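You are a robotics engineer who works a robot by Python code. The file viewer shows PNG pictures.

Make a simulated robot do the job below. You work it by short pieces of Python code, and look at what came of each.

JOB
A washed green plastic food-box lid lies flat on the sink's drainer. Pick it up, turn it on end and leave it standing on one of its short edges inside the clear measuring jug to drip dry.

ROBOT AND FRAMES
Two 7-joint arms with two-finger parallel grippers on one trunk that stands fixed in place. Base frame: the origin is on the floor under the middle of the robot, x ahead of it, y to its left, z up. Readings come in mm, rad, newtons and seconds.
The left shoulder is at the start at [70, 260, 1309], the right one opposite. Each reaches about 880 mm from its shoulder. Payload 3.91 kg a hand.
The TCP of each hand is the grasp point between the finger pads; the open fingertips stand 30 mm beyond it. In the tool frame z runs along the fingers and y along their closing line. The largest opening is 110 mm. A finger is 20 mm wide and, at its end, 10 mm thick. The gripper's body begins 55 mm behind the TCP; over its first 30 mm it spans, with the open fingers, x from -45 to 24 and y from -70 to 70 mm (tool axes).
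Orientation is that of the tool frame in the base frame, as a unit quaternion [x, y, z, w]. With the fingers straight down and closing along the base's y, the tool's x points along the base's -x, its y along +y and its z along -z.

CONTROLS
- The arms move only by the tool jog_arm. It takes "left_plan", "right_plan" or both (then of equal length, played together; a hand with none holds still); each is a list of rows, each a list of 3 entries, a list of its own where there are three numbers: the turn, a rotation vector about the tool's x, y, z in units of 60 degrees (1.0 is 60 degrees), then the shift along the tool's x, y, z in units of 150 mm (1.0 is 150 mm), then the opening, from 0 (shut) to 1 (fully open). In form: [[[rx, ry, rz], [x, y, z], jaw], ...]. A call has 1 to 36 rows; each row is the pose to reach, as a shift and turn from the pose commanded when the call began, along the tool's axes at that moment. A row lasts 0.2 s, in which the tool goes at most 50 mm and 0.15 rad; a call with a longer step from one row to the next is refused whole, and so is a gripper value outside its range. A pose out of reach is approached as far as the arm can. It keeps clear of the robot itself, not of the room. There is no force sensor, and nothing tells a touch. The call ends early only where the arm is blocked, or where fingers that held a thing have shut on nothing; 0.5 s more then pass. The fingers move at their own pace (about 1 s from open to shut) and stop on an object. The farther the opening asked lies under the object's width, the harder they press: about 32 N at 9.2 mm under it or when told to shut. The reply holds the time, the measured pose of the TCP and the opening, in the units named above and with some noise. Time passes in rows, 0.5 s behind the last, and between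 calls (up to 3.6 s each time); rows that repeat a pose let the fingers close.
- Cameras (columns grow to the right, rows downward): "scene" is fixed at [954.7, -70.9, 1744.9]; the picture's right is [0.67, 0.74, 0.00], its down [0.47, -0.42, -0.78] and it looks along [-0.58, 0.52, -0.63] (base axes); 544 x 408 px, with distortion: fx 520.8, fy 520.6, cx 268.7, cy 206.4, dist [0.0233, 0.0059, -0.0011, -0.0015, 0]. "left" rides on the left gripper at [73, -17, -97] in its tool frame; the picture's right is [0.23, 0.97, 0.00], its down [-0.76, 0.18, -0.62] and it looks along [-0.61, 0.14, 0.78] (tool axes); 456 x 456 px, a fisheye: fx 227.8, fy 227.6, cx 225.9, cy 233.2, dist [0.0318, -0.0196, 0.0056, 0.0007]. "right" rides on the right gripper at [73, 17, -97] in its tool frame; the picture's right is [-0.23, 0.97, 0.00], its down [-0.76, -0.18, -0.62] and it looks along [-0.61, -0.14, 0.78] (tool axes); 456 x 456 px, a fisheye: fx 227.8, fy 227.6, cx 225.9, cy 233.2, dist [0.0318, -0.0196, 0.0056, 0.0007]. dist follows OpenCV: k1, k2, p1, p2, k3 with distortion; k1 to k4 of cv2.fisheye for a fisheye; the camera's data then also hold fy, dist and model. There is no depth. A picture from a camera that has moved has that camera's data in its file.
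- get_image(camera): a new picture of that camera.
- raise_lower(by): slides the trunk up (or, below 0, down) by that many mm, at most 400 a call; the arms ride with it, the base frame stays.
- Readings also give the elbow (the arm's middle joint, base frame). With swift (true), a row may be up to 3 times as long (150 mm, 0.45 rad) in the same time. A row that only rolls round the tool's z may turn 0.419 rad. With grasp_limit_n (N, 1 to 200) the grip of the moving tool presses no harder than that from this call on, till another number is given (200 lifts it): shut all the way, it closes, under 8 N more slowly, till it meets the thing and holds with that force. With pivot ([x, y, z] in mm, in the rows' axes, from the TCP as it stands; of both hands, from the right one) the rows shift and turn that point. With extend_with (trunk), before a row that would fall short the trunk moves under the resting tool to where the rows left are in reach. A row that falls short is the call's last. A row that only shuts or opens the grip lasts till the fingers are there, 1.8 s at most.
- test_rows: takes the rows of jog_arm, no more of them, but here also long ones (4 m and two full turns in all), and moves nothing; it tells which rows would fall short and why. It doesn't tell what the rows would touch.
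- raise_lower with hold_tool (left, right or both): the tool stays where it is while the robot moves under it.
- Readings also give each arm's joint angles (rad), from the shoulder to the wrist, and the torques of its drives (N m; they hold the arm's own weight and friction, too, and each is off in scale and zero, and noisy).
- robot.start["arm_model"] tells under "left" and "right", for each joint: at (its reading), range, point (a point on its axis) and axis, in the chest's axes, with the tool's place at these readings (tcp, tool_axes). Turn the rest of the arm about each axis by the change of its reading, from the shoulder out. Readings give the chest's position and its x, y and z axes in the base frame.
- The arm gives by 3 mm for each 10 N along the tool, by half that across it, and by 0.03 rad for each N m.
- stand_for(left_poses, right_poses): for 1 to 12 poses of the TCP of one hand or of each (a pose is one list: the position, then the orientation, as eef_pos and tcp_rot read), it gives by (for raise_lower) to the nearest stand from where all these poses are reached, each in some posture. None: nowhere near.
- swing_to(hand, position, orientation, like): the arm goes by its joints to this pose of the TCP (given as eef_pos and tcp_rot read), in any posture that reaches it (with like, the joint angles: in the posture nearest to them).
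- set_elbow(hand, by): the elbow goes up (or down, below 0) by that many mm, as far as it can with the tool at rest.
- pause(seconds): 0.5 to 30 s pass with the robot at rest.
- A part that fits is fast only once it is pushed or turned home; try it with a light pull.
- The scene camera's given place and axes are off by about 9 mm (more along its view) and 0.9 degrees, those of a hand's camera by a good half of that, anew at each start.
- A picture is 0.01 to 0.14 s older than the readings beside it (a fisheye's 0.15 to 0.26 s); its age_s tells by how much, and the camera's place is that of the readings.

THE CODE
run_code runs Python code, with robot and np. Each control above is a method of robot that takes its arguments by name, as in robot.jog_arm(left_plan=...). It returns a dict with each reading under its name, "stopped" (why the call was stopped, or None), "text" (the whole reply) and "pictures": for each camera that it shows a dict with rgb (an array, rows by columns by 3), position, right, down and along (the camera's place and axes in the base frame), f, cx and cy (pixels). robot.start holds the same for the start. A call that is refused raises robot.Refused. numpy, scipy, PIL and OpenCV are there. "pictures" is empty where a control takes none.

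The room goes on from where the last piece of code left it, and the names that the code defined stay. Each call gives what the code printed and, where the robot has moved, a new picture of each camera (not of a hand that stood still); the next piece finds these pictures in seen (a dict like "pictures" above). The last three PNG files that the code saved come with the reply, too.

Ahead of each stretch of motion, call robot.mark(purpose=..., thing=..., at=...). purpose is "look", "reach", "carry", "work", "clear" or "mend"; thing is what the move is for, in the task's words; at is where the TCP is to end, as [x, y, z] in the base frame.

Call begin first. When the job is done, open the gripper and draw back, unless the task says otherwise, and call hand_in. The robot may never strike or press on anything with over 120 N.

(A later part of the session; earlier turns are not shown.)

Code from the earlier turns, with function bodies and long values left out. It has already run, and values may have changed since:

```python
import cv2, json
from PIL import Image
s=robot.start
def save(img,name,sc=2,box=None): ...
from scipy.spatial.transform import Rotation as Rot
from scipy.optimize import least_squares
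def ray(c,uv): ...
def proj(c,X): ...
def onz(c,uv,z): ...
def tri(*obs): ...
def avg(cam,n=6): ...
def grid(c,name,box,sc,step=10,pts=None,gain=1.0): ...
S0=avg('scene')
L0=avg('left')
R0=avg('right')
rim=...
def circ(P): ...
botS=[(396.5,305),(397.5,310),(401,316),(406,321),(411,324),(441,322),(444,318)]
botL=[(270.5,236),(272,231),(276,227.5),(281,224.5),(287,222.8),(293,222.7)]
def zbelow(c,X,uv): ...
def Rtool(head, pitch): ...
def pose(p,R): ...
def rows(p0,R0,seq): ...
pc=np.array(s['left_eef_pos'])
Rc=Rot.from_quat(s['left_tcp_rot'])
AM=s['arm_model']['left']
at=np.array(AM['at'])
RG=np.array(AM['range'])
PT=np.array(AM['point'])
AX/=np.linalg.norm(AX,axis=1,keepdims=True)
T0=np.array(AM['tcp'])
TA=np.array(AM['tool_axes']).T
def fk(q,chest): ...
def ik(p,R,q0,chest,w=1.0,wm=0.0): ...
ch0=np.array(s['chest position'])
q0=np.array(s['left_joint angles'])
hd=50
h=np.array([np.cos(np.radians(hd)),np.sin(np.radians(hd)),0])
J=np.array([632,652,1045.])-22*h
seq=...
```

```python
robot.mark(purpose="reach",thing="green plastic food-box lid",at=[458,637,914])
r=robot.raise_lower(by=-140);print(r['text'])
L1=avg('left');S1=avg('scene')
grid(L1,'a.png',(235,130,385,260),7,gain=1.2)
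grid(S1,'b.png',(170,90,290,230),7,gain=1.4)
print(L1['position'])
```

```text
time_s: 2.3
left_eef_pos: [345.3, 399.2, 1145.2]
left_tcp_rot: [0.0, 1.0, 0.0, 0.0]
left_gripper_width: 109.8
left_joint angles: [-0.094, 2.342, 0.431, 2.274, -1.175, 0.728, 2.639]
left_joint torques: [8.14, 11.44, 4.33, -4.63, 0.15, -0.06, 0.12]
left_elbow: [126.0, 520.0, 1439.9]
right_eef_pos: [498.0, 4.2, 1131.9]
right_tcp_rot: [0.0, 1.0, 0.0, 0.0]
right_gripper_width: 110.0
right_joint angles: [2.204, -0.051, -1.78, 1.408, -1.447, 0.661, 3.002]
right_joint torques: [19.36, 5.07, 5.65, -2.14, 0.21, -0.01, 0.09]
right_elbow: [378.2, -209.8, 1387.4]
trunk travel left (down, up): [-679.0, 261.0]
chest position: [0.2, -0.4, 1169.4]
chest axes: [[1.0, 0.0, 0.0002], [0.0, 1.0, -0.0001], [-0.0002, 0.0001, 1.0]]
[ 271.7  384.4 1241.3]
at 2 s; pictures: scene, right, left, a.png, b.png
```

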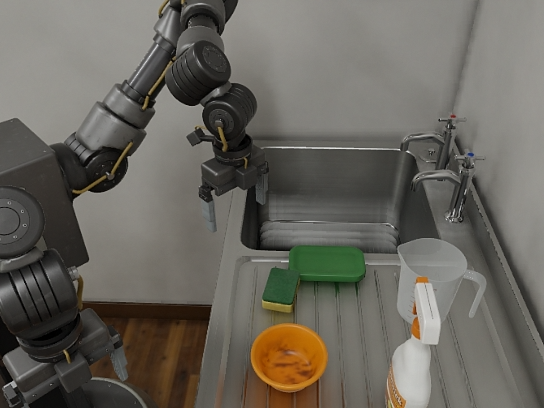

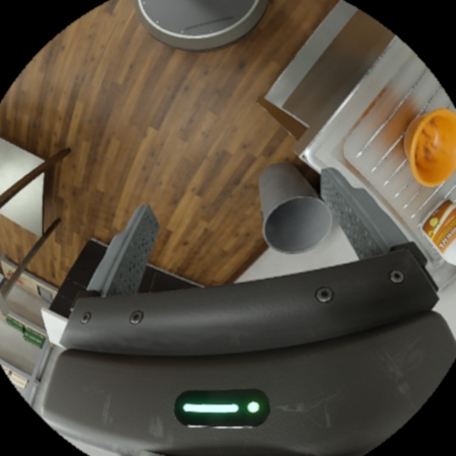

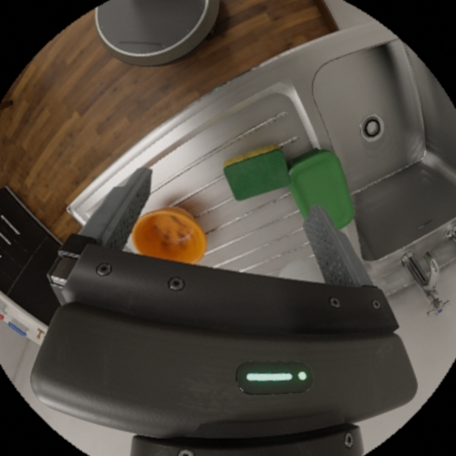

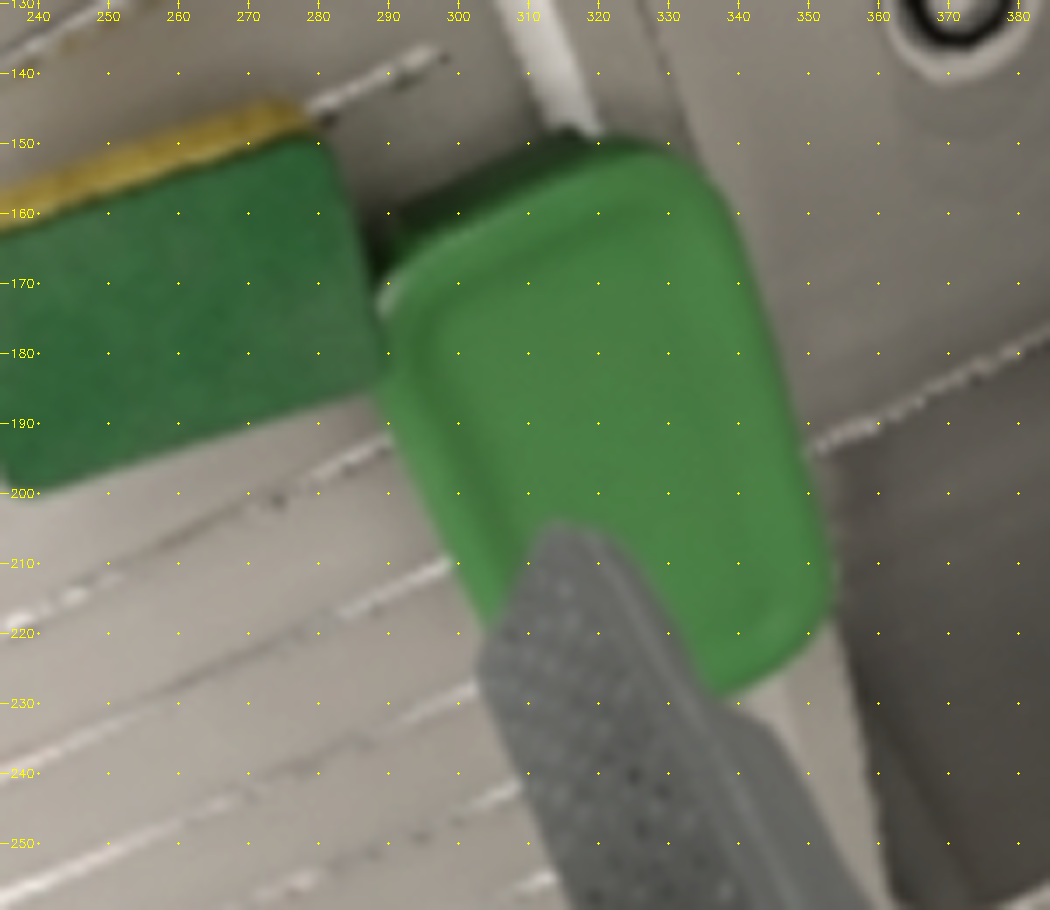

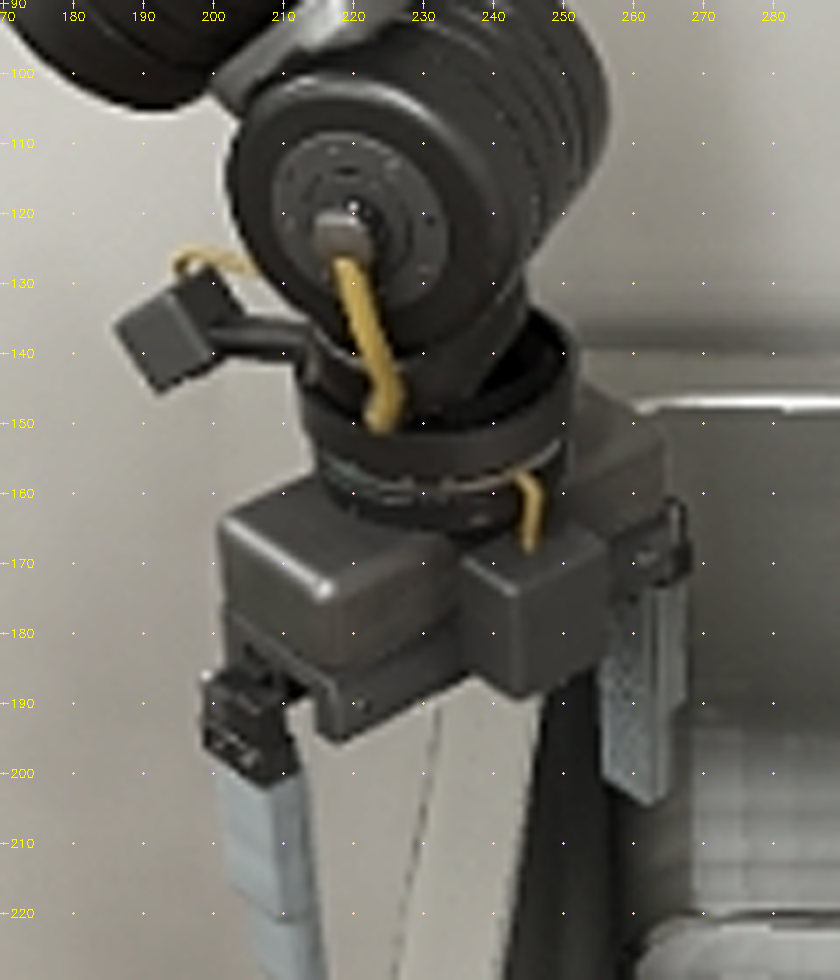

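```python
def cur(r): return np.array(r['left_eef_pos']),Rot.from_quat(r['left_tcp_rot'])
def ease(n,ramp=3):
    v=np.array([min(1,(i+1)/(ramp+1),(n-i)/(ramp+1)) for i in range(n)]);return np.cumsum(v)/v.sum()
def bez(P,t):
    P=[np.array(p,float) for p in P]
    while len(P)>1: P=[(1-t)*a+t*b for a,b in zip(P,P[1:])]
    return P[0]
def steps(p0,R0,seq):
    ps=[p0]+[np.array(x[0]) for x in seq];Rs=[R0]+[x[1] for x in seq]
    return max(np.linalg.norm(b-a) for a,b in zip(ps,ps[1:])),max((a.inv()*b).magnitude() for a,b in zip(Rs,Rs[1:]))
pc,Rc=cur(r)
pre=np.array([456,635,1000.])
seq=[(bez([pc,[410,590,1130],[456,635,1070],pre],t),Rtool(180+(44-180)*t,0),1) for t in ease(19,2)]
print(steps(pc,Rc,seq))
hd=50;h=np.array([np.cos(np.radians(hd)),np.sin(np.radians(hd)),0]);J=np.array([632,652,1040.])-22*h
rest=[([458,637,914],Rtool(44,0),1),([440,620,1100],Rtool(44,0),1),([480,620,1200],Rtool(47,45),1),(J+[0,0,170],Rtool(hd,90),1),(J,Rtool(hd,90),1)]
t=robot.test_rows(left_plan=rows(pc,Rc,seq+rest))['text'];print(t)
if t.startswith('every'):
    r=robot.jog_arm(left_plan=rows(pc,Rc,seq));print(r['text'])
    L2=avg('left');S2=avg('scene')
    grid(L2,'a.png',(100,40,400,300),4,step=10,gain=1.2)
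```

```text
(np.float64(31.460089435234927), 0.13962634015954656)
every row is in reach
time_s: 6.6
left_eef_pos: [455.6, 634.3, 998.4]
left_tcp_rot: [0.927, 0.375, 0.0, -0.001]
left_gripper_width: 109.8
left_joint angles: [-0.595, 2.346, -0.145, 1.499, -0.705, 0.674, -0.36]
left_joint torques: [15.58, 14.94, 3.41, -5.53, 0.1, 0.02, 0.12]
left_elbow: [240.6, 535.1, 1365.3]
right_eef_pos: [498.3, 4.7, 1130.2]
right_tcp_rot: [0.0, 1.0, 0.0, 0.0]
right_gripper_width: 110.0
right_joint angles: [2.203, -0.049, -1.778, 1.412, -1.447, 0.66, 3.005]
right_joint torques: [20.36, 4.4, 6.18, -2.65, 0.12, 0.05, 0.13]
right_elbow: [378.7, -211.7, 1383.7]
left joints allow a turn about the tool's z of: [2.967, -3.665]
trunk travel left (down, up): [-679.0, 261.0]
chest position: [0.7, -0.4, 1169.4]
chest axes: [[1.0, 0.0, -0.0003], [0.0, 1.0, -0.0001], [0.0003, 0.0001, 1.0]]
at 7 s; pictures: scene, left, a.png
```

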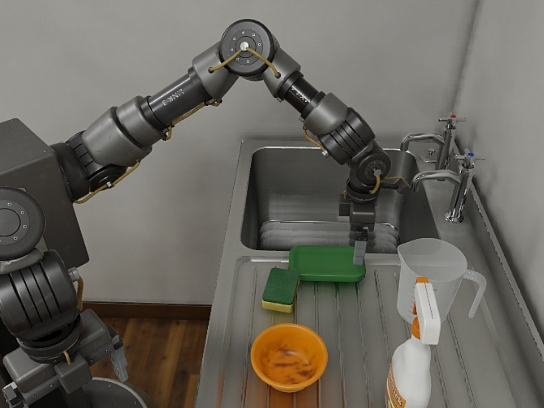

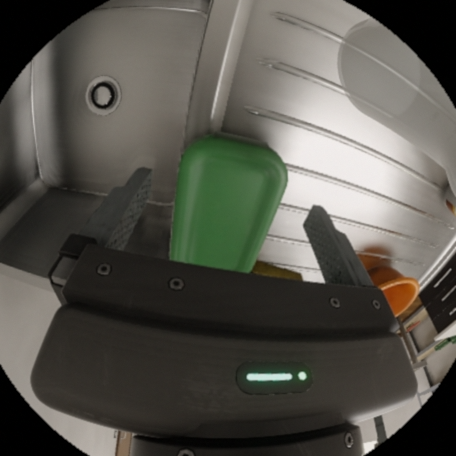

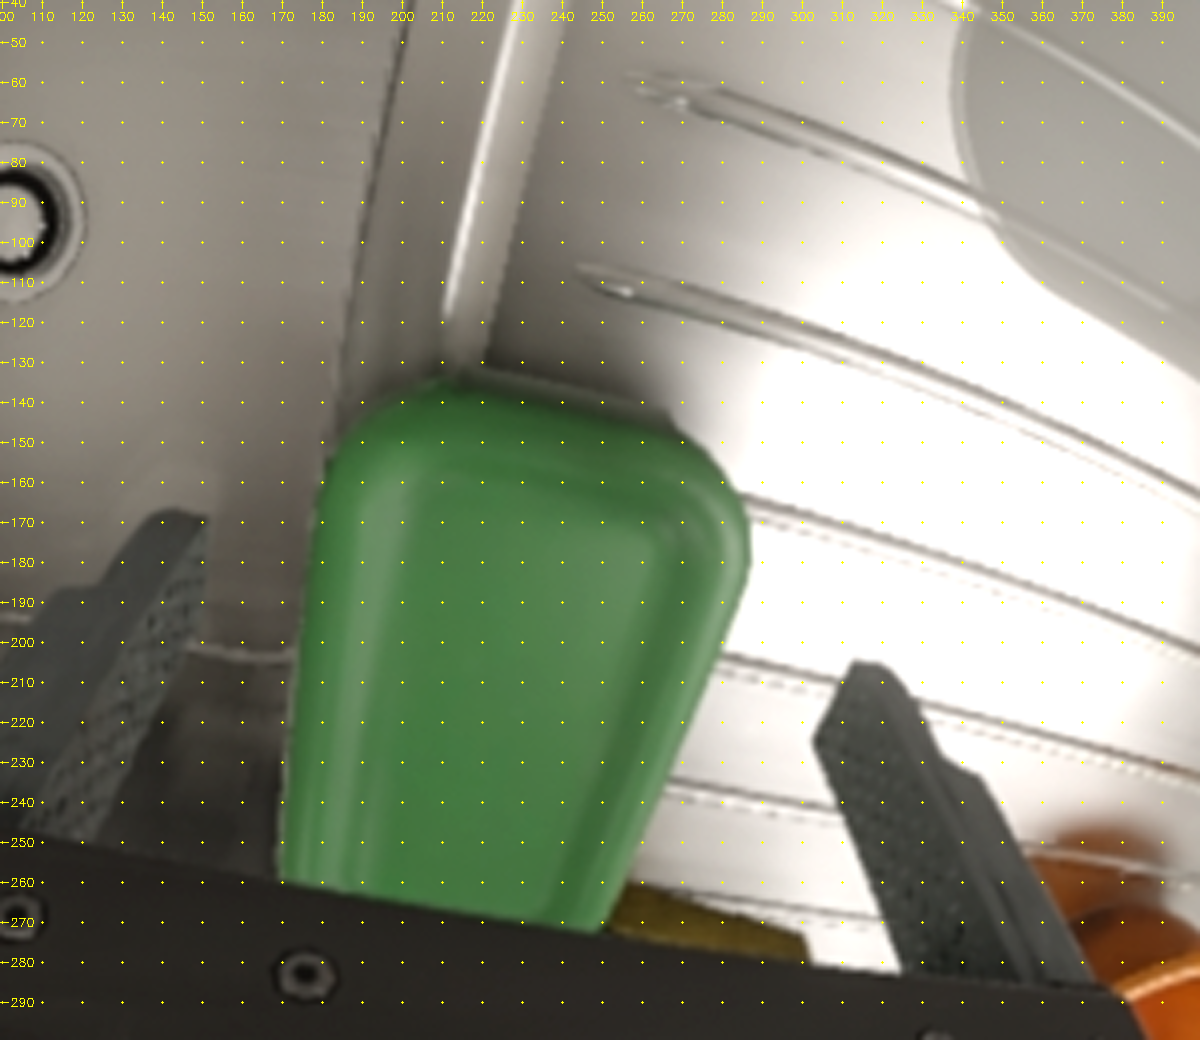

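```python
def multi(items,name,cols=3):
    ims=[]
    for c,box,sc,pts in items:
        grid(c,'/tmp/t.png',box,sc,gain=1.3,pts=pts);ims.append(np.array(Image.open('/tmp/t.png')))
    H=max(i.shape[0] for i in ims);W=max(i.shape[1] for i in ims)
    out=np.zeros((H*(-(-len(ims)//cols)),W*cols,3),np.uint8)
    for k,i in enumerate(ims): out[k//cols*H:k//cols*H+i.shape[0],k%cols*W:k%cols*W+i.shape[1]]=i
    Image.fromarray(out).save(name)
multi([(L0,(330,98,370,138),10,None),(L1,(352,108,392,148),10,None),(L2,(82,75,122,115),10,None),(L2,(125,160,165,200),10,None),(S1,(192,200,232,240),10,None),(S2,(338,230,378,270),10,None),(S0,(82,285,122,325),10,None),(S1,(100,348,140,388),10,None),(L1,(215,160,255,200),10,None)],'a.png')
grid(L2,'b.png',(320,0,456,220),5,gain=1.0)
grid(S2,'c.png',(320,140,440,290),7,gain=1.5)
```

```text
at 7 s; pictures: a.png, b.png, c.png
```

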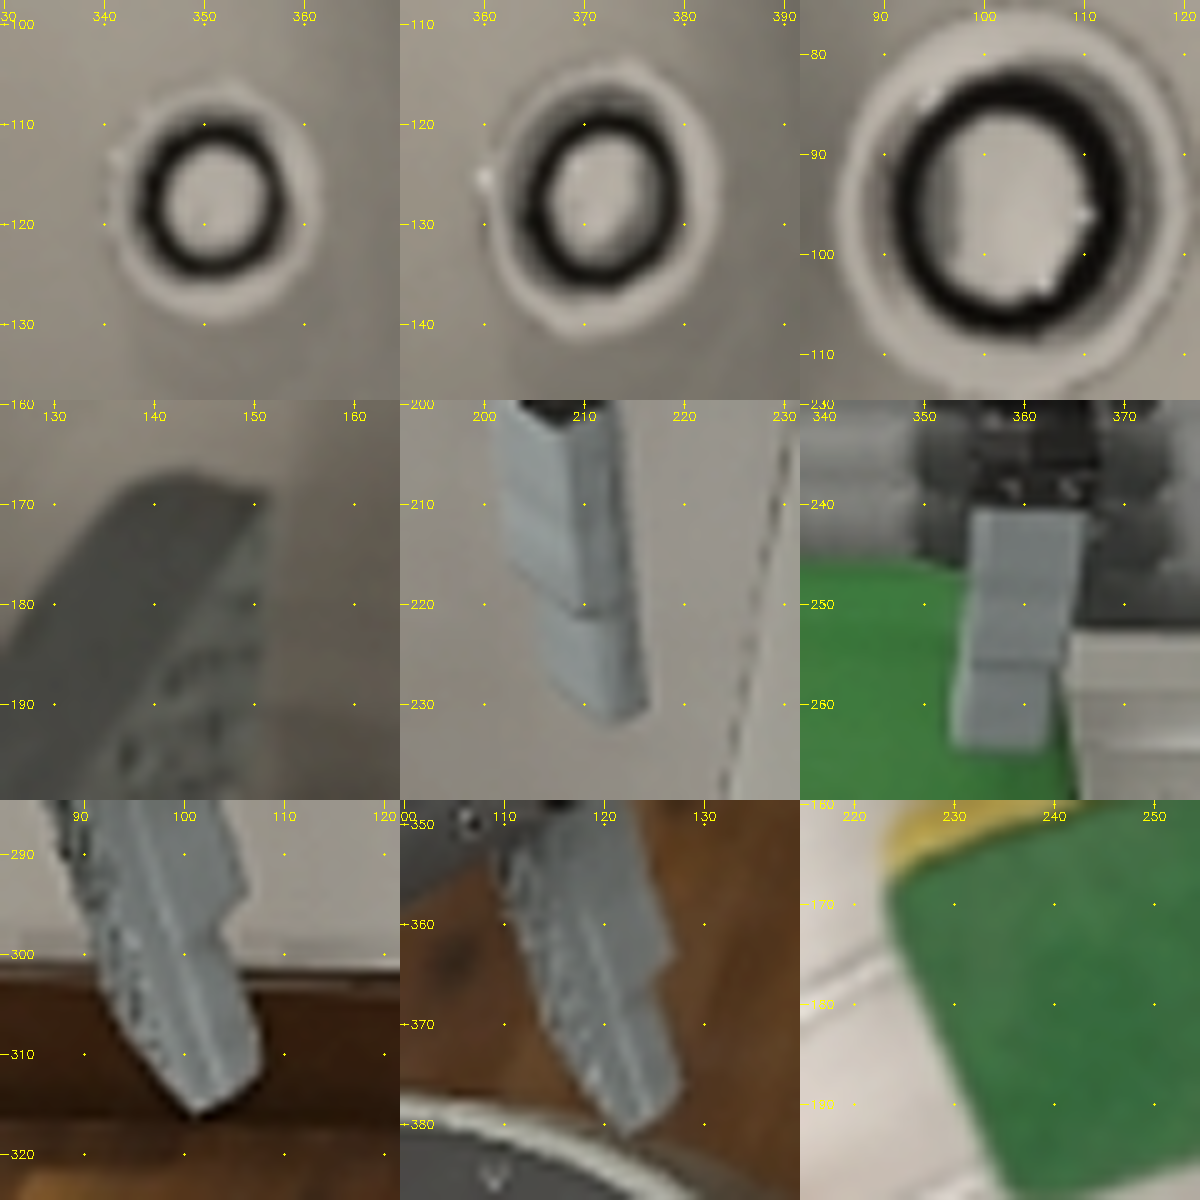

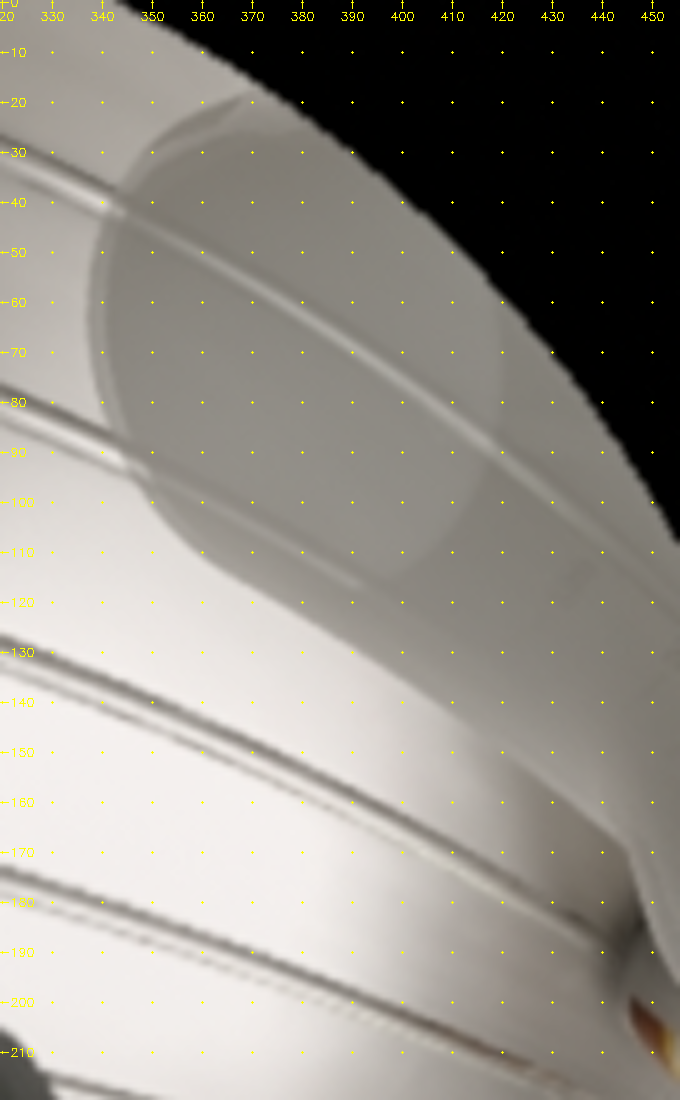

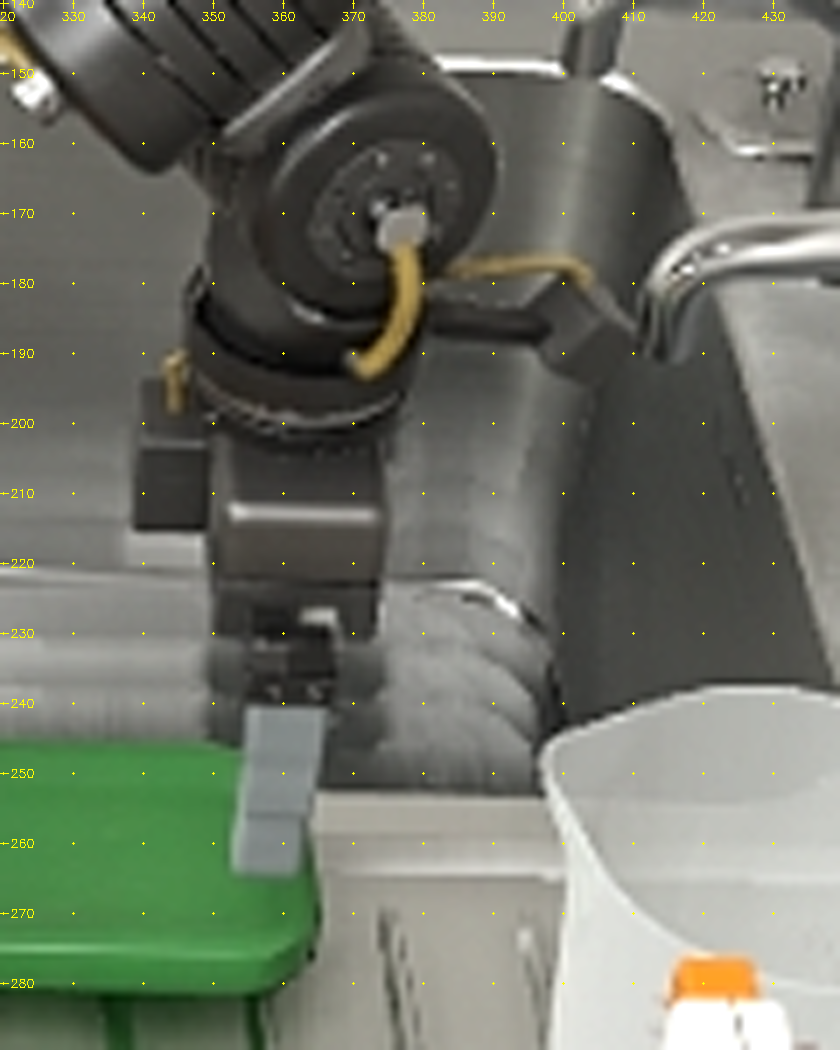

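```python
def adj(c,e):
    M=np.stack([c['right'],c['down'],c['along']],1);U,_,V=np.linalg.svd(M);M=U@V
    d=dict(c);d['position']=c['position']+M@e[:3];N=M@Rot.from_rotvec(np.radians(e[3:6])).as_matrix()
    d['right'],d['down'],d['along']=N.T;return d
def contour(c,seed,thr=0.5,sc=4):
    im=cv2.resize(c['rgb'].astype(np.float32),None,fx=sc,fy=sc,interpolation=cv2.INTER_CUBIC)
    g=im[...,1]-(im[...,0]+im[...,2])/2
    m=(g>thr*g[seed[1]*sc,seed[0]*sc]).astype(np.uint8)
    n,l=cv2.connectedComponents(m);m=(l==l[seed[1]*sc,seed[0]*sc]).astype(np.uint8)
    k=max(cv2.findContours(m,cv2.RETR_EXTERNAL,cv2.CHAIN_APPROX_NONE)[0],key=len)[:,0]
    return (k+.5)/sc-.5
cS=contour(S0,(330,262))[::12];cS=cS[~((cS[:,0]<302)&(cS[:,1]>264))]
c0=contour(L0,(300,165))[::12];c0=c0[(c0[:,0]>276)&~((c0[:,0]<300)&(c0[:,1]<150))]
c1=contour(L1,(320,185))[::12];c1=c1[(c1[:,0]>291)&~((c1[:,0]<324)&(c1[:,1]<175))&~((c1[:,0]>302)&(c1[:,0]<340)&(c1[:,1]>200))]
c2=contour(L2,(220,210),0.45)[::12];c2=c2[(c2[:,1]<256)&~((c2[:,0]<268)&(c2[:,1]<156))]
jb2=[(350,28.5),(343,36),(338.5,48),(337,62),(338.5,76),(342,88),(347,98),(353,105.5)]
jside2=[(370,117.5),(390,129.5),(410,142.5),(430,157),(440,164.5)]
jsideS=[(461,281),(455,295),(448,310.3),(398.5,287),(397,300)]
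def sdf(X,l):
    R=Rot.from_euler('ZYX',[l[3],l[9],l[10]],degrees=True).as_matrix()
    Q=(X-[l[0],l[1],l[2]-l[7]/2])@R
    a=np.abs(Q[...,:2])-[l[4]/2-l[6],l[5]/2-l[6]]
    d=np.linalg.norm(np.maximum(a,0),axis=-1)+np.minimum(a.max(-1),0)-l[6]
    e=np.where(Q[...,2]>0,l[8],0.5)
    b=np.stack([d+e,np.abs(Q[...,2])-l[7]/2+e],-1)
    return np.linalg.norm(np.maximum(b,0),axis=-1)+np.minimum(b.max(-1),0)-e
def sil(c,uv,f,lo=20,hi=2000):
    d=ray(c,uv);a=np.full(len(d),float(lo));b=np.full(len(d),float(hi));o=c['position']
    for i in range(22):
        m=(a+b)/2;up=f(o+d*(m+.01)[:,None])>f(o+d*(m-.01)[:,None]);b=np.where(up,m,b);a=np.where(up,a,m)
    return f(o+d*m[:,None])/m*c['f']
def cres(c,uv,x,y,z,rad):
    th=np.linspace(0,2*np.pi,721);C=proj(c,np.stack([x+rad*np.cos(th),y+rad*np.sin(th),0*th+z],1));uv=np.array(uv,float)
    i=np.argmin(((uv[:,None]-C[None,:-1])**2).sum(-1),1);t=C[i+1]-C[i];t/=np.linalg.norm(t,axis=1,keepdims=True)
    w=uv-C[i];return w[:,0]*t[:,1]-w[:,1]*t[:,0]
pts={'drain':([150,780,700],[('L',L0,(350.8,117.7)),('L',L1,(371.8,127.7)),('L',L2,(102.4,95.2))]),
 's0':([348,482,908],[('S',S0,(270.5,266.7)),('L',L0,(265.3,127)),('L',L1,(281,147))]),
 's2':([458,442,906],[('S',S0,(292.2,305)),('L',L0,(233,169)),('L',L1,(236,202))]),
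 's3':([403,406,906],[('S',S0,(261,299.2)),('L',L0,(222.7,142.3)),('L',L1,(221.8,167.7))]),
 'spout':([565,625,1027],[('S',S0,(397,248)),('L',L0,(302,254))])}
p2,R2=cur(r);Rd=Rtool(180,0)
fS=[(np.array([344.9,399.5,1284.])+Rd.apply([-10,-55,30]),(209.8,166.5)),(np.array([345.3,399.2,1145.2])+Rd.apply([-10,-55,30]),(216.5,230.7)),
    (np.array([344.9,399.5,1284.])+Rd.apply([10,55,30]),(253.7,138.7)),(np.array([345.3,399.2,1145.2])+Rd.apply([10,55,30]),(255.7,200.8)),(np.array([345.3,399.2,1145.2])+Rd.apply([-10,55,30]),(262.5,204.7)),
    (np.array([498.3,4.2,1270.8])+Rd.apply([-10,55,30]),(101,316.7)),(np.array([498,4.2,1131.9])+Rd.apply([-10,55,30]),(122,381.6)),
    (p2+R2.apply([0,62.5,29]),(357.3,264.6))]
fL=[((10,-55,30),(151.8,169)),((10,55,30),(313,204.3)),((-10,55,30),(302.3,224.5))]
def res(x,show=False):
    eL,eS,l,j=x[:6],x[6:12],x[12:23],x[23:29];fg=x[29:32];X=x[32:].reshape(-1,3)
    S=adj(S0,eS);A0,A1,A2=[adj(c,eL) for c in (L0,L1,L2)]
    f=lambda X:sdf(X,l)
    cone=lambda X:np.hypot(X[:,0]-j[0],X[:,1]-j[1])-(j[3]+(j[5]-j[3])*(X[:,2]-j[2])/(j[4]-j[2]))
    o={'prior':np.r_[eL[:3]/3,eL[3:]/.4,eS[:3]/[6,6,10],eS[3:]/.6,(l[8]-3)/2,l[9:11]/1,fg/1.0],
       'lS':sil(S,cS,f)/1.2,'l0':sil(A0,c0,f)/1.5,'l1':sil(A1,c1,f)/1.5,'l2':sil(A2,c2,f)/1.5,
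       'jug':np.r_[cres(S,rim,j[0],j[1],j[4],j[5]),cres(S,botS,*j[:4]),cres(A0,botL,*j[:4]),cres(A2,jb2,*j[:4]),sil(A2,jside2,cone),sil(S,jsideS,cone)],
       'pts':np.concatenate([(proj(adj(c,eL if k=='L' else eS),X[i])[0]-uv)/0.7 for i,(n,(_,ob)) in enumerate(pts.items()) for k,c,uv in ob]),
       'fS':np.concatenate([(proj(S,P)[0]-uv)/0.7 for P,uv in fS]),
       'fL':np.concatenate([(proj(A2,p2+R2.apply(np.array(P)+np.sign(P)*fg))[0]-uv)/0.8 for P,uv in fL])}
    if show:
        for k,v in o.items(): print(k,len(v),np.sqrt((v**2).mean()).round(2),v if k in('pts','fS','fL','jug') else '')
    return np.concatenate(list(o.values()))
x0=np.r_[np.zeros(12),413,593,904,44,168,95,22,20,3,0,0,632,652,880,50,1029,60,0,0,0,np.concatenate([v[0] for v in pts.values()])].astype(float)
def numjac(f,x,h=0.02):
    f0=f(x);return np.stack([(f(x+h*np.eye(len(x))[i])-f0)/h for i in range(len(x))],1)
B=least_squares(res,x0,jac=lambda x:numjac(res,x),max_nfev=20);x=B.x;res(x,True)
sd=np.sqrt(np.diag(np.linalg.inv(B.jac.T@B.jac)))
for n,a,b in [('eL',0,6),('eS',6,12),('lid',12,23),('jug',23,29),('fg',29,32),('pts',32,99)]: print(n,x[a:b],'\n  sd',sd[a:b])
grid(L2,'a.png',(150,120,310,280),6,pts=c2)
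```

```text
prior 18 0.96 
lS 58 0.19 
l0 43 0.23 
l1 36 0.21 
l2 70 0.21 
jug 45 0.43 [ 0.18  0.07 -0.17 -0.1   0.06 -0.22 -0.06 -0.01 -0.23 -0.8  -0.51 -0.38  0.54  1.18  0.18  0.41  0.52  0.31  0.34  0.92  0.7  -0.28 -0.98 -0.42
 -0.36 -0.28 -0.3   0.25 -0.42  0.1   0.37  0.29 -0.12 -0.51 -0.47  0.36  0.32  0.06 -0.13 -0.46  0.36  0.34 -0.03 -0.31 -0.18]
pts 28 0.41 [-0.07  0.29 -1.04  0.05 -0.78 -0.04 -0.1  -0.01  0.97 -0.28 -0.69  0.24  0.05 -0.09  0.68  0.33 -0.59 -0.28  0.3  -0.12  0.26  0.01 -0.38 -0.16
 -0.01  0.01  0.01  0.01]
fS 16 0.83 [ 2.02  0.34  1.03 -0.92 -0.43  0.12 -0.34 -0.89 -0.38  0.12 -0.13  0.03 -0.45  1.17  0.54 -1.31]
fL 6 0.37 [-0.2   0.45 -0.1  -0.7  -0.24  0.18]
eL [-7.32  1.55 -4.42 -0.47  0.51 -0.1 ] 
  sd [0.54 0.78 1.33 0.14 0.11 0.19]
eS [ 6.07  3.75  5.79  0.66 -0.27  0.54] 
  sd [2.66 2.57 1.99 0.15 0.15 0.15]
lid [414.56 588.28 921.54  45.05 167.32  96.22  29.49  18.71   3.13   0.22   0.63] 
  sd [0.54 0.64 1.81 0.36 1.61 0.86 1.96 2.15 1.95 0.6  0.84]
jug [ 629.82  646.77  894.58   49.75 1040.42   59.69] 
  sd [0.79 0.82 2.   0.72 1.5  0.57]
fg [-0.5   0.49 -0.18] 
  sd [0.39 0.55 0.91]
pts [ 265.15  832.02  617.26  348.96  479.35  925.11  458.03  440.21  922.05  403.7   403.85  922.46  563.8   621.02 1037.97] 
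  sd [2.12 2.75 4.79 0.89 1.14 2.38 1.06 0.95 1.91 0.98 0.87 2.02 1.3  1.76 2.13]
at 7 s; pictures: a.png
```

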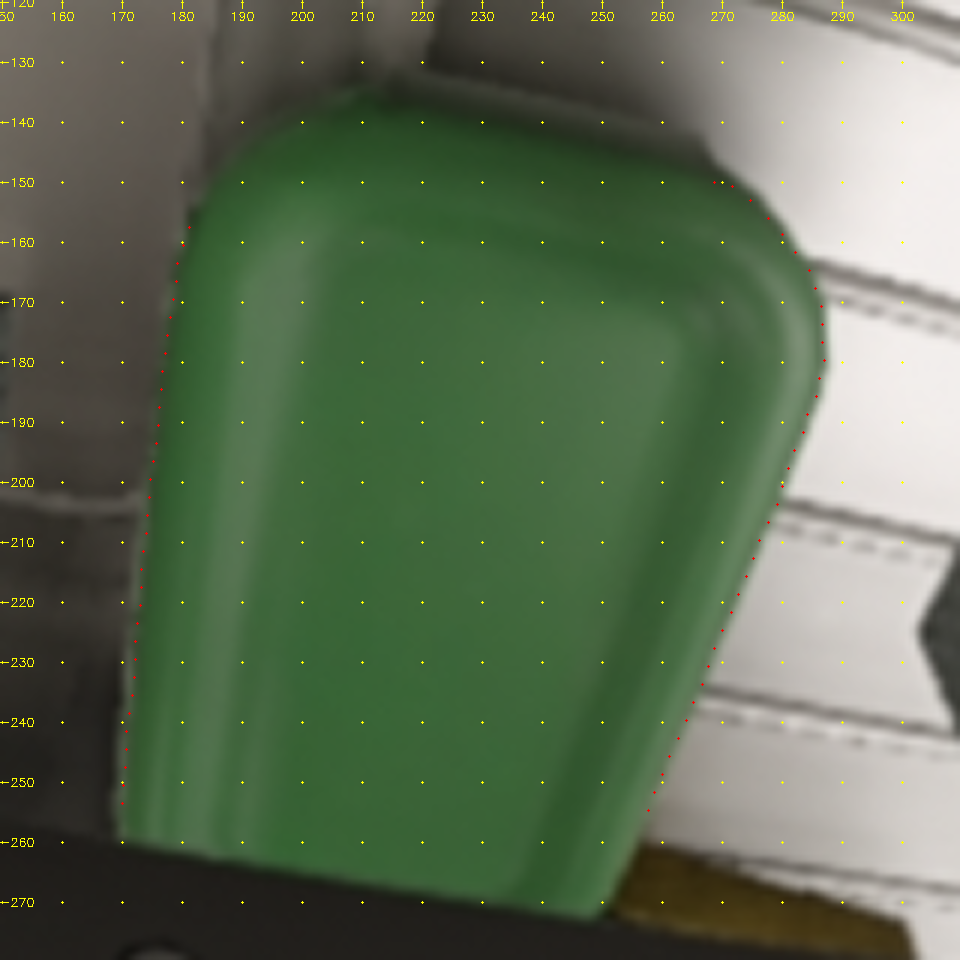

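```python
eL,eS,lid,jug=x[:6],x[6:12],x[12:23],x[23:29]
def outline(l,dz,n=7):
    o=[]
    for k,(sx,sy) in enumerate([(1,1),(-1,1),(-1,-1),(1,-1)]):
        for a in np.linspace(k*np.pi/2,(k+1)*np.pi/2,n): o.append([sx*(l[4]/2-l[6])+l[6]*np.cos(a),sy*(l[5]/2-l[6])+l[6]*np.sin(a),dz])
    for t in np.linspace(-.8,.8,9):
        for sg in(1,-1): o+= [[t*(l[4]/2-l[6]),sg*l[5]/2,dz],[sg*l[4]/2,t*(l[5]/2-l[6]),dz]]
    return Rot.from_euler('ZYX',[l[3],l[9],l[10]],degrees=True).apply(o)+[l[0],l[1],l[2]-l[7]/2]
O=np.vstack([outline(lid,lid[7]/2-3),outline(lid,-lid[7]/2)])
A2=adj(L2,eL);SS=adj(S0,eS)
multi([(L2,(160,120,300,230),5,proj(A2,O)),(S0,(280,230,380,300),7,proj(SS,O)),(L0,(250,120,350,205),7,proj(adj(L0,eL),O)),(L1,(270,140,370,230),7,proj(adj(L1,eL),O))],'a.png',2)
u=np.array([np.cos(np.radians(lid[3])),np.sin(np.radians(lid[3])),0]);v=np.array([-u[1],u[0],0]);C=np.array([lid[0],lid[1],0])
def ortho(c,z,name,ur=(-20,120),vr=(-80,80),sc=6):
    U,V=np.meshgrid(np.arange(ur[1],ur[0],-1/sc),np.arange(vr[1],vr[0],-1/sc),indexing='ij')
    m=proj(c,C+U[...,None]*u+V[...,None]*v+[0,0,z]).reshape(*U.shape,2).astype(np.float32)
    im=cv2.remap((255*(c['rgb']/255.)**0.7).astype(np.uint8),m[...,0],m[...,1],cv2.INTER_CUBIC)
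    for a in range(ur[0],ur[1]+1,10):
        cv2.putText(im,str(a),(0,(ur[1]-a)*sc+4),0,.4,(255,255,0))
        for b in range(vr[0],vr[1]+1,10): cv2.circle(im,((vr[1]-b)*sc,(ur[1]-a)*sc),1,(255,0,0),-1);cv2.putText(im,str(b),((vr[1]-b)*sc-8,12),0,.4,(255,255,0))
    Image.fromarray(im).save(name)
ortho(A2,903,'b.png')
for z in (895,900,905):
    print(z,(onz(A2,[(200,55),(192,90),(185,130)],z)-C)@v,(onz(SS,[(270,250),(380,253)],z)-C)@v,(onz(adj(L0,eL),[(300,112),(305,125)],z)-C)@v)
```

```text
895 [48.89 49.71 49.88] [55.09 54.55] [51.89 49.92]
900 [48.32 49.11 49.28] [49.75 49.21] [50.85 48.91]
905 [47.75 48.52 48.69] [44.41 43.88] [49.82 47.9 ]
at 7 s; pictures: t.png, a.png, b.png
```

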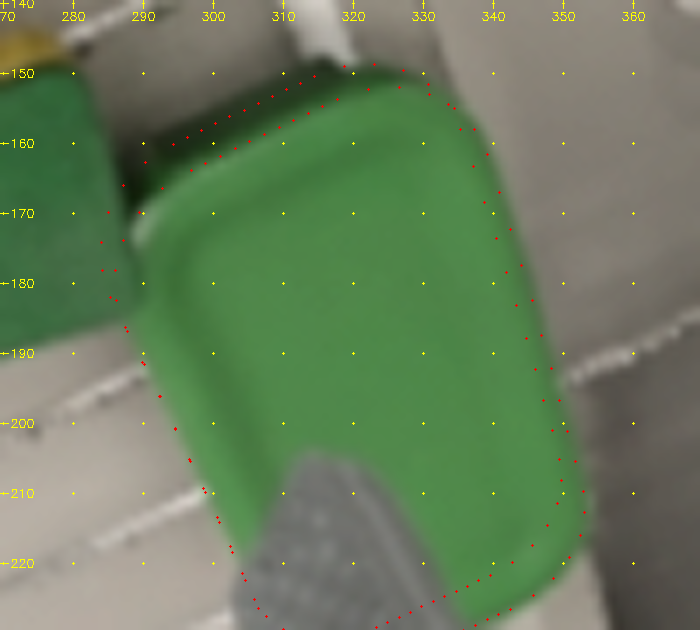

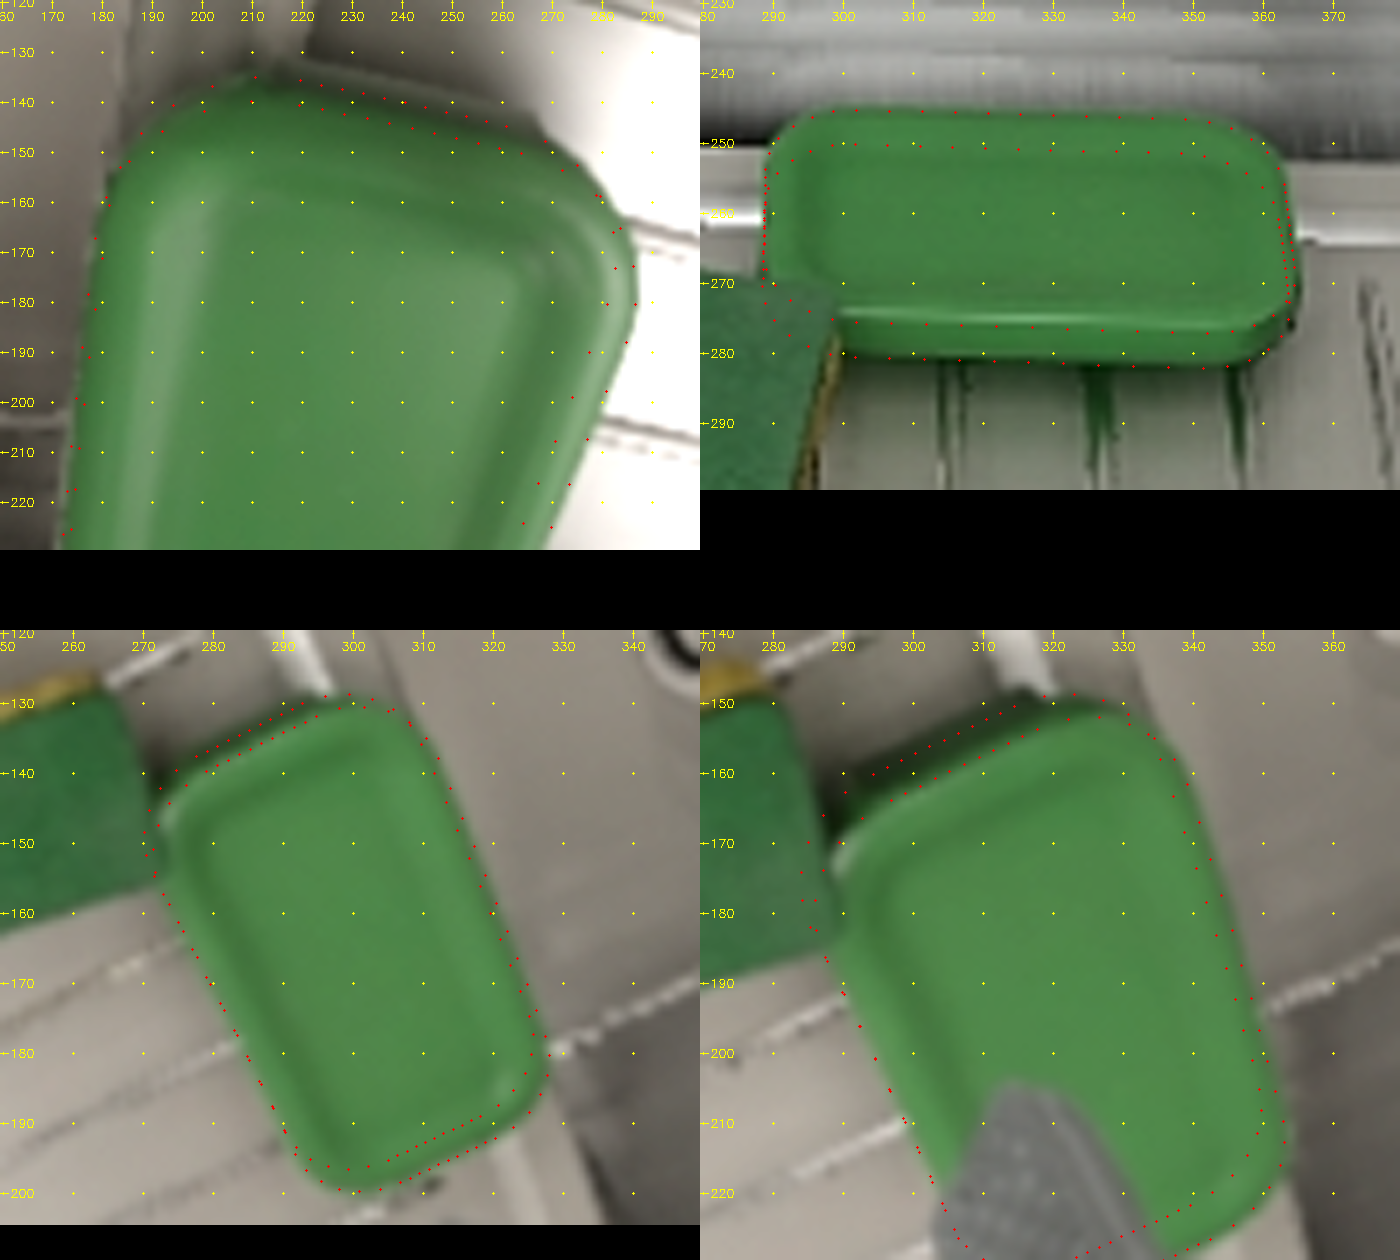

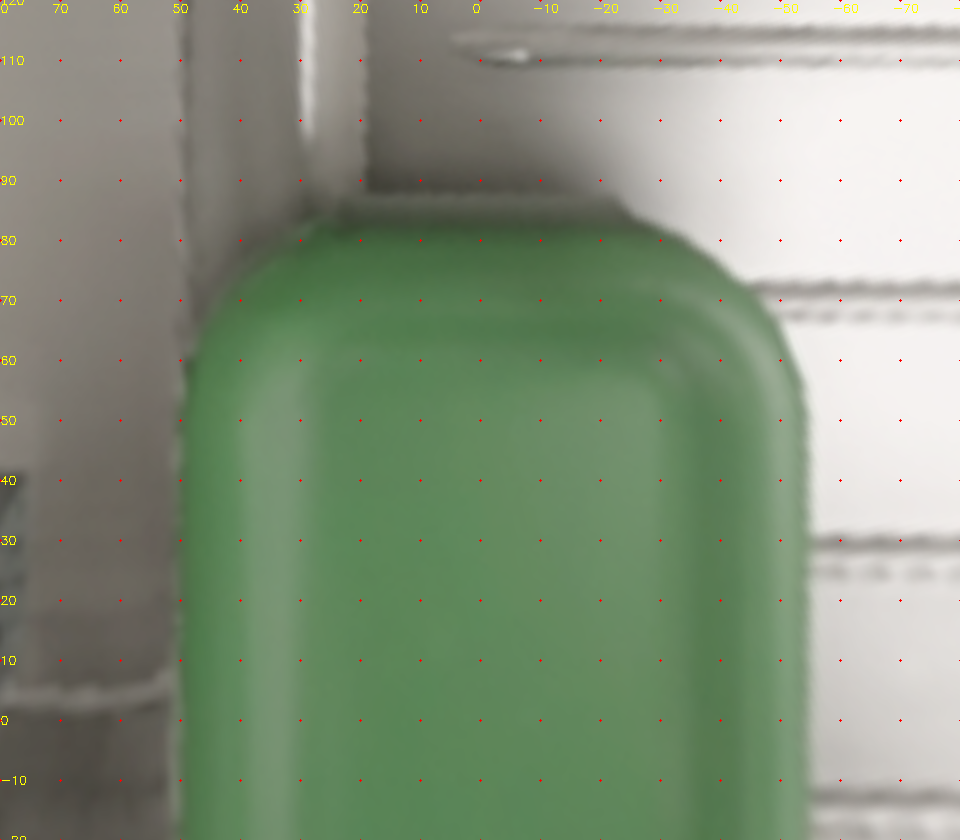

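```python
def now(n=6):
    rs=[robot.get_image(camera='scene') for i in range(n)]
    if 'left_eef_pos' not in rs[0]: return cur(r)
    return np.mean([a['left_eef_pos'] for a in rs],0),Rot.from_quat([a['left_tcp_rot'] for a in rs]).mean()
pc,Rc=now();print(pc,(Rtool(44,0).inv()*Rc).as_rotvec(degrees=True))
p2,R2=pc,Rc
G=C+60*u+[0,0,934];RG_=Rtool(45,0);print(G)
robot.mark(purpose="reach",thing="green plastic food-box lid",at=G.round().tolist())
seq=[(bez([pc,[G[0],G[1],980],[G[0],G[1],955],G],t),Rtool(44+min(1,2*t),0),1) for t in ease(6,2)]
r=robot.jog_arm(left_plan=rows(pc,Rc,seq));print(r['text'])
L3=avg('left');S3=avg('scene');p3,R3=now()
grid(L3,'a.png',(100,110,360,300),4,gain=1.3,pts=proj(adj(L3,eL),O))
grid(S3,'b.png',(280,200,420,300),7,gain=1.4)
print(p3,(p3-C)@u,(p3-C)@v,(RG_.inv()*R3).as_rotvec(degrees=True))
```

```text
[455.6 634.3 998.4] [ 0.11  0.04 -0.05]
[456.95 630.74 934.  ]
time_s: 8.5
left_eef_pos: [457.1, 630.9, 934.8]
left_tcp_rot: [0.925, 0.381, 0.0, -0.001]
left_gripper_width: 109.8
left_joint angles: [-0.731, 2.286, -0.082, 1.508, -0.641, 0.56, -0.307]
left_joint torques: [16.65, 13.42, 2.94, -4.19, 0.03, 0.03, 0.0]
left_elbow: [257.3, 548.1, 1330.8]
right_eef_pos: [498.1, 4.8, 1130.3]
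right_tcp_rot: [0.0, 1.0, 0.0, 0.0]
right_gripper_width: 110.0
right_joint angles: [2.203, -0.049, -1.778, 1.412, -1.447, 0.66, 3.004]
right_joint torques: [20.18, 4.7, 6.0, -2.4, 0.09, 0.02, 0.08]
right_elbow: [376.7, -210.2, 1387.2]
left joints allow a turn about the tool's z of: [2.967, -3.665]
trunk travel left (down, up): [-679.0, 261.0]
chest position: [0.5, -0.3, 1169.4]
chest axes: [[1.0, 0.0, -0.0001], [0.0, 1.0, -0.0002], [0.0001, 0.0002, 1.0]]
[457.1 630.9 934.8] 60.21472976707018 0.006973654424996281 [0.11 0.04 0.23]
at 8 s; pictures: scene, left, a.png, b.png
```

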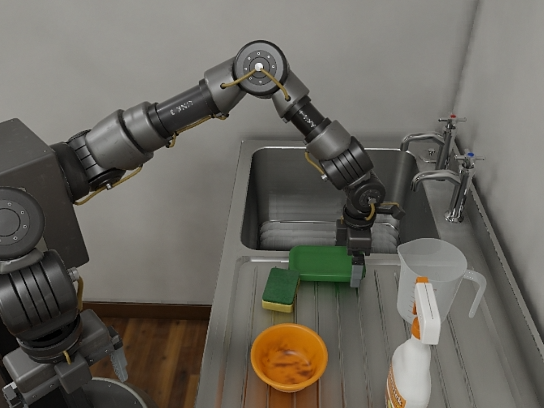

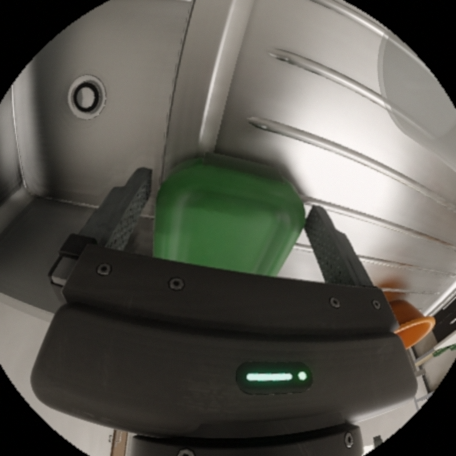

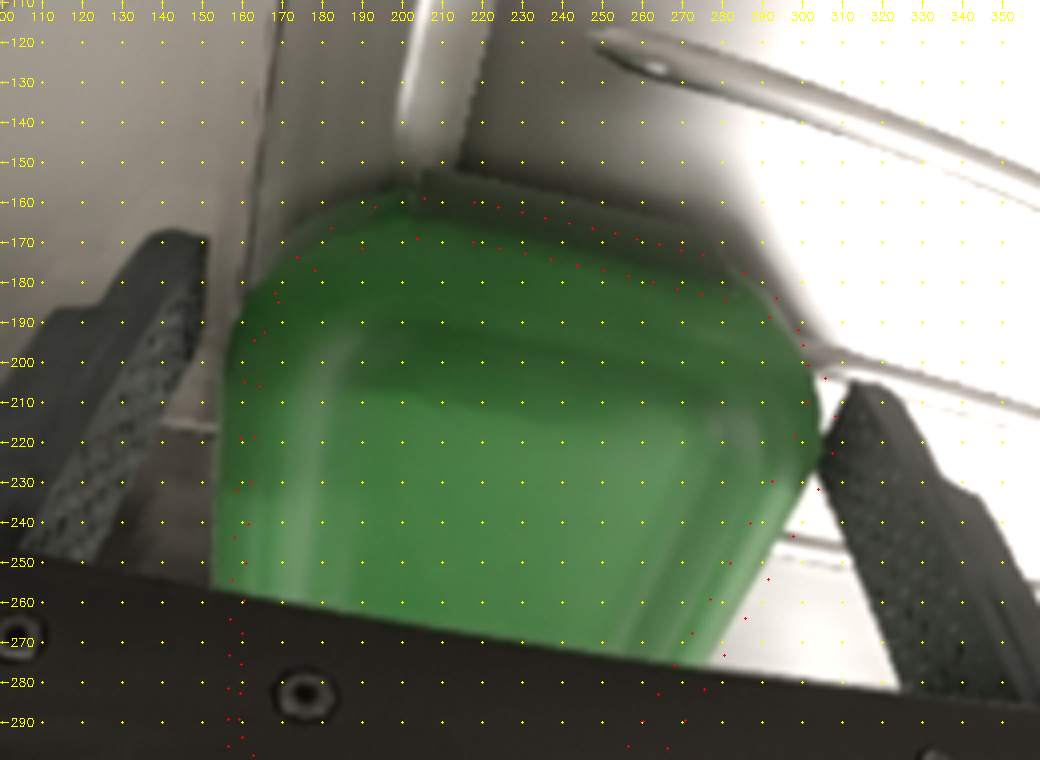

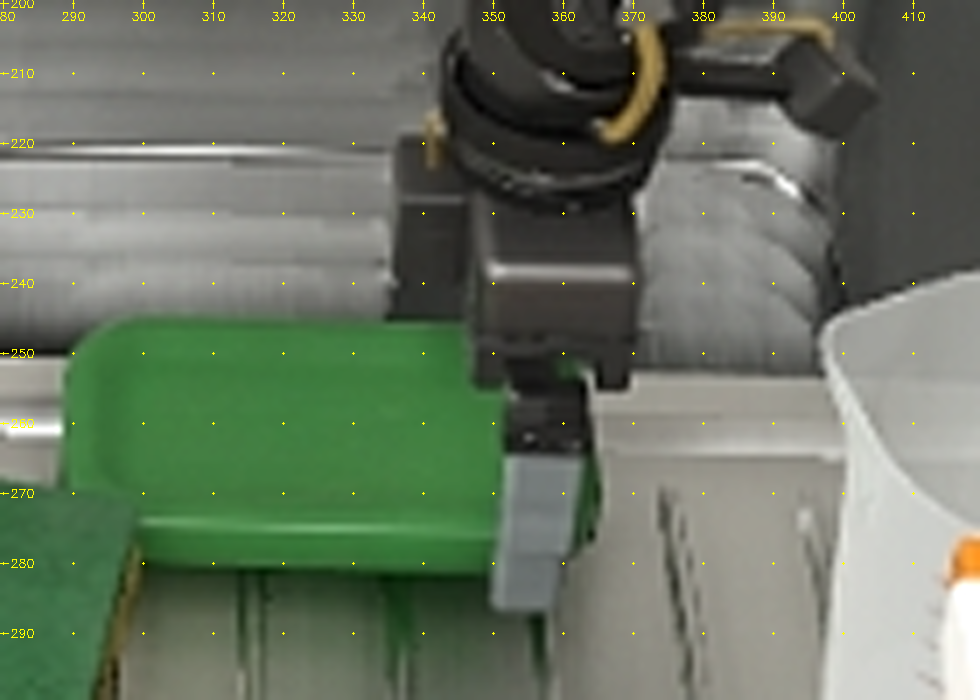

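```python
for c,p,R in ((L2,p2,R2),(L3,p3,R3)):
    print(R.inv().apply(c['position']-p),R.inv().apply(c['right'])*100,R.inv().apply(c['along'])*100)
c3=contour(L3,(220,240),0.4)[::12];c3=c3[(c3[:,1]<253+(c3[:,0]-153)*0.16)&(c3[:,1]>186+(c3[:,0]-160)*0.12)&~((c3[:,0]>298)&(c3[:,1]>213)&(c3[:,1]<231))]
multi([(L3,(60,70,120,130),8,proj(adj(L3,eL),x[32:35])),(L3,(360,20,456,150),5,None),(L3,(140,140,320,290),4,c3),(L2,(235,45,295,125),8,None),(L3,(240,40,310,140),6,None)],'a.png')
ortho(adj(L3,eL),903,'b.png')
d=np.abs(S3['rgb'].astype(float)-S0['rgb']).astype(np.uint8);grid({'rgb':d},'c.png',(250,220,390,320),6,gain=4)
```

```text
[ 73.01 -16.03 -96.42] [22.55 97.42 -0.13] [-60.86  14.19  78.07]
[ 73.04 -19.35 -95.61] [22.91 97.34 -0.04] [-60.74  14.34  78.14]
at 8 s; pictures: t.png, b.png, c.png
```

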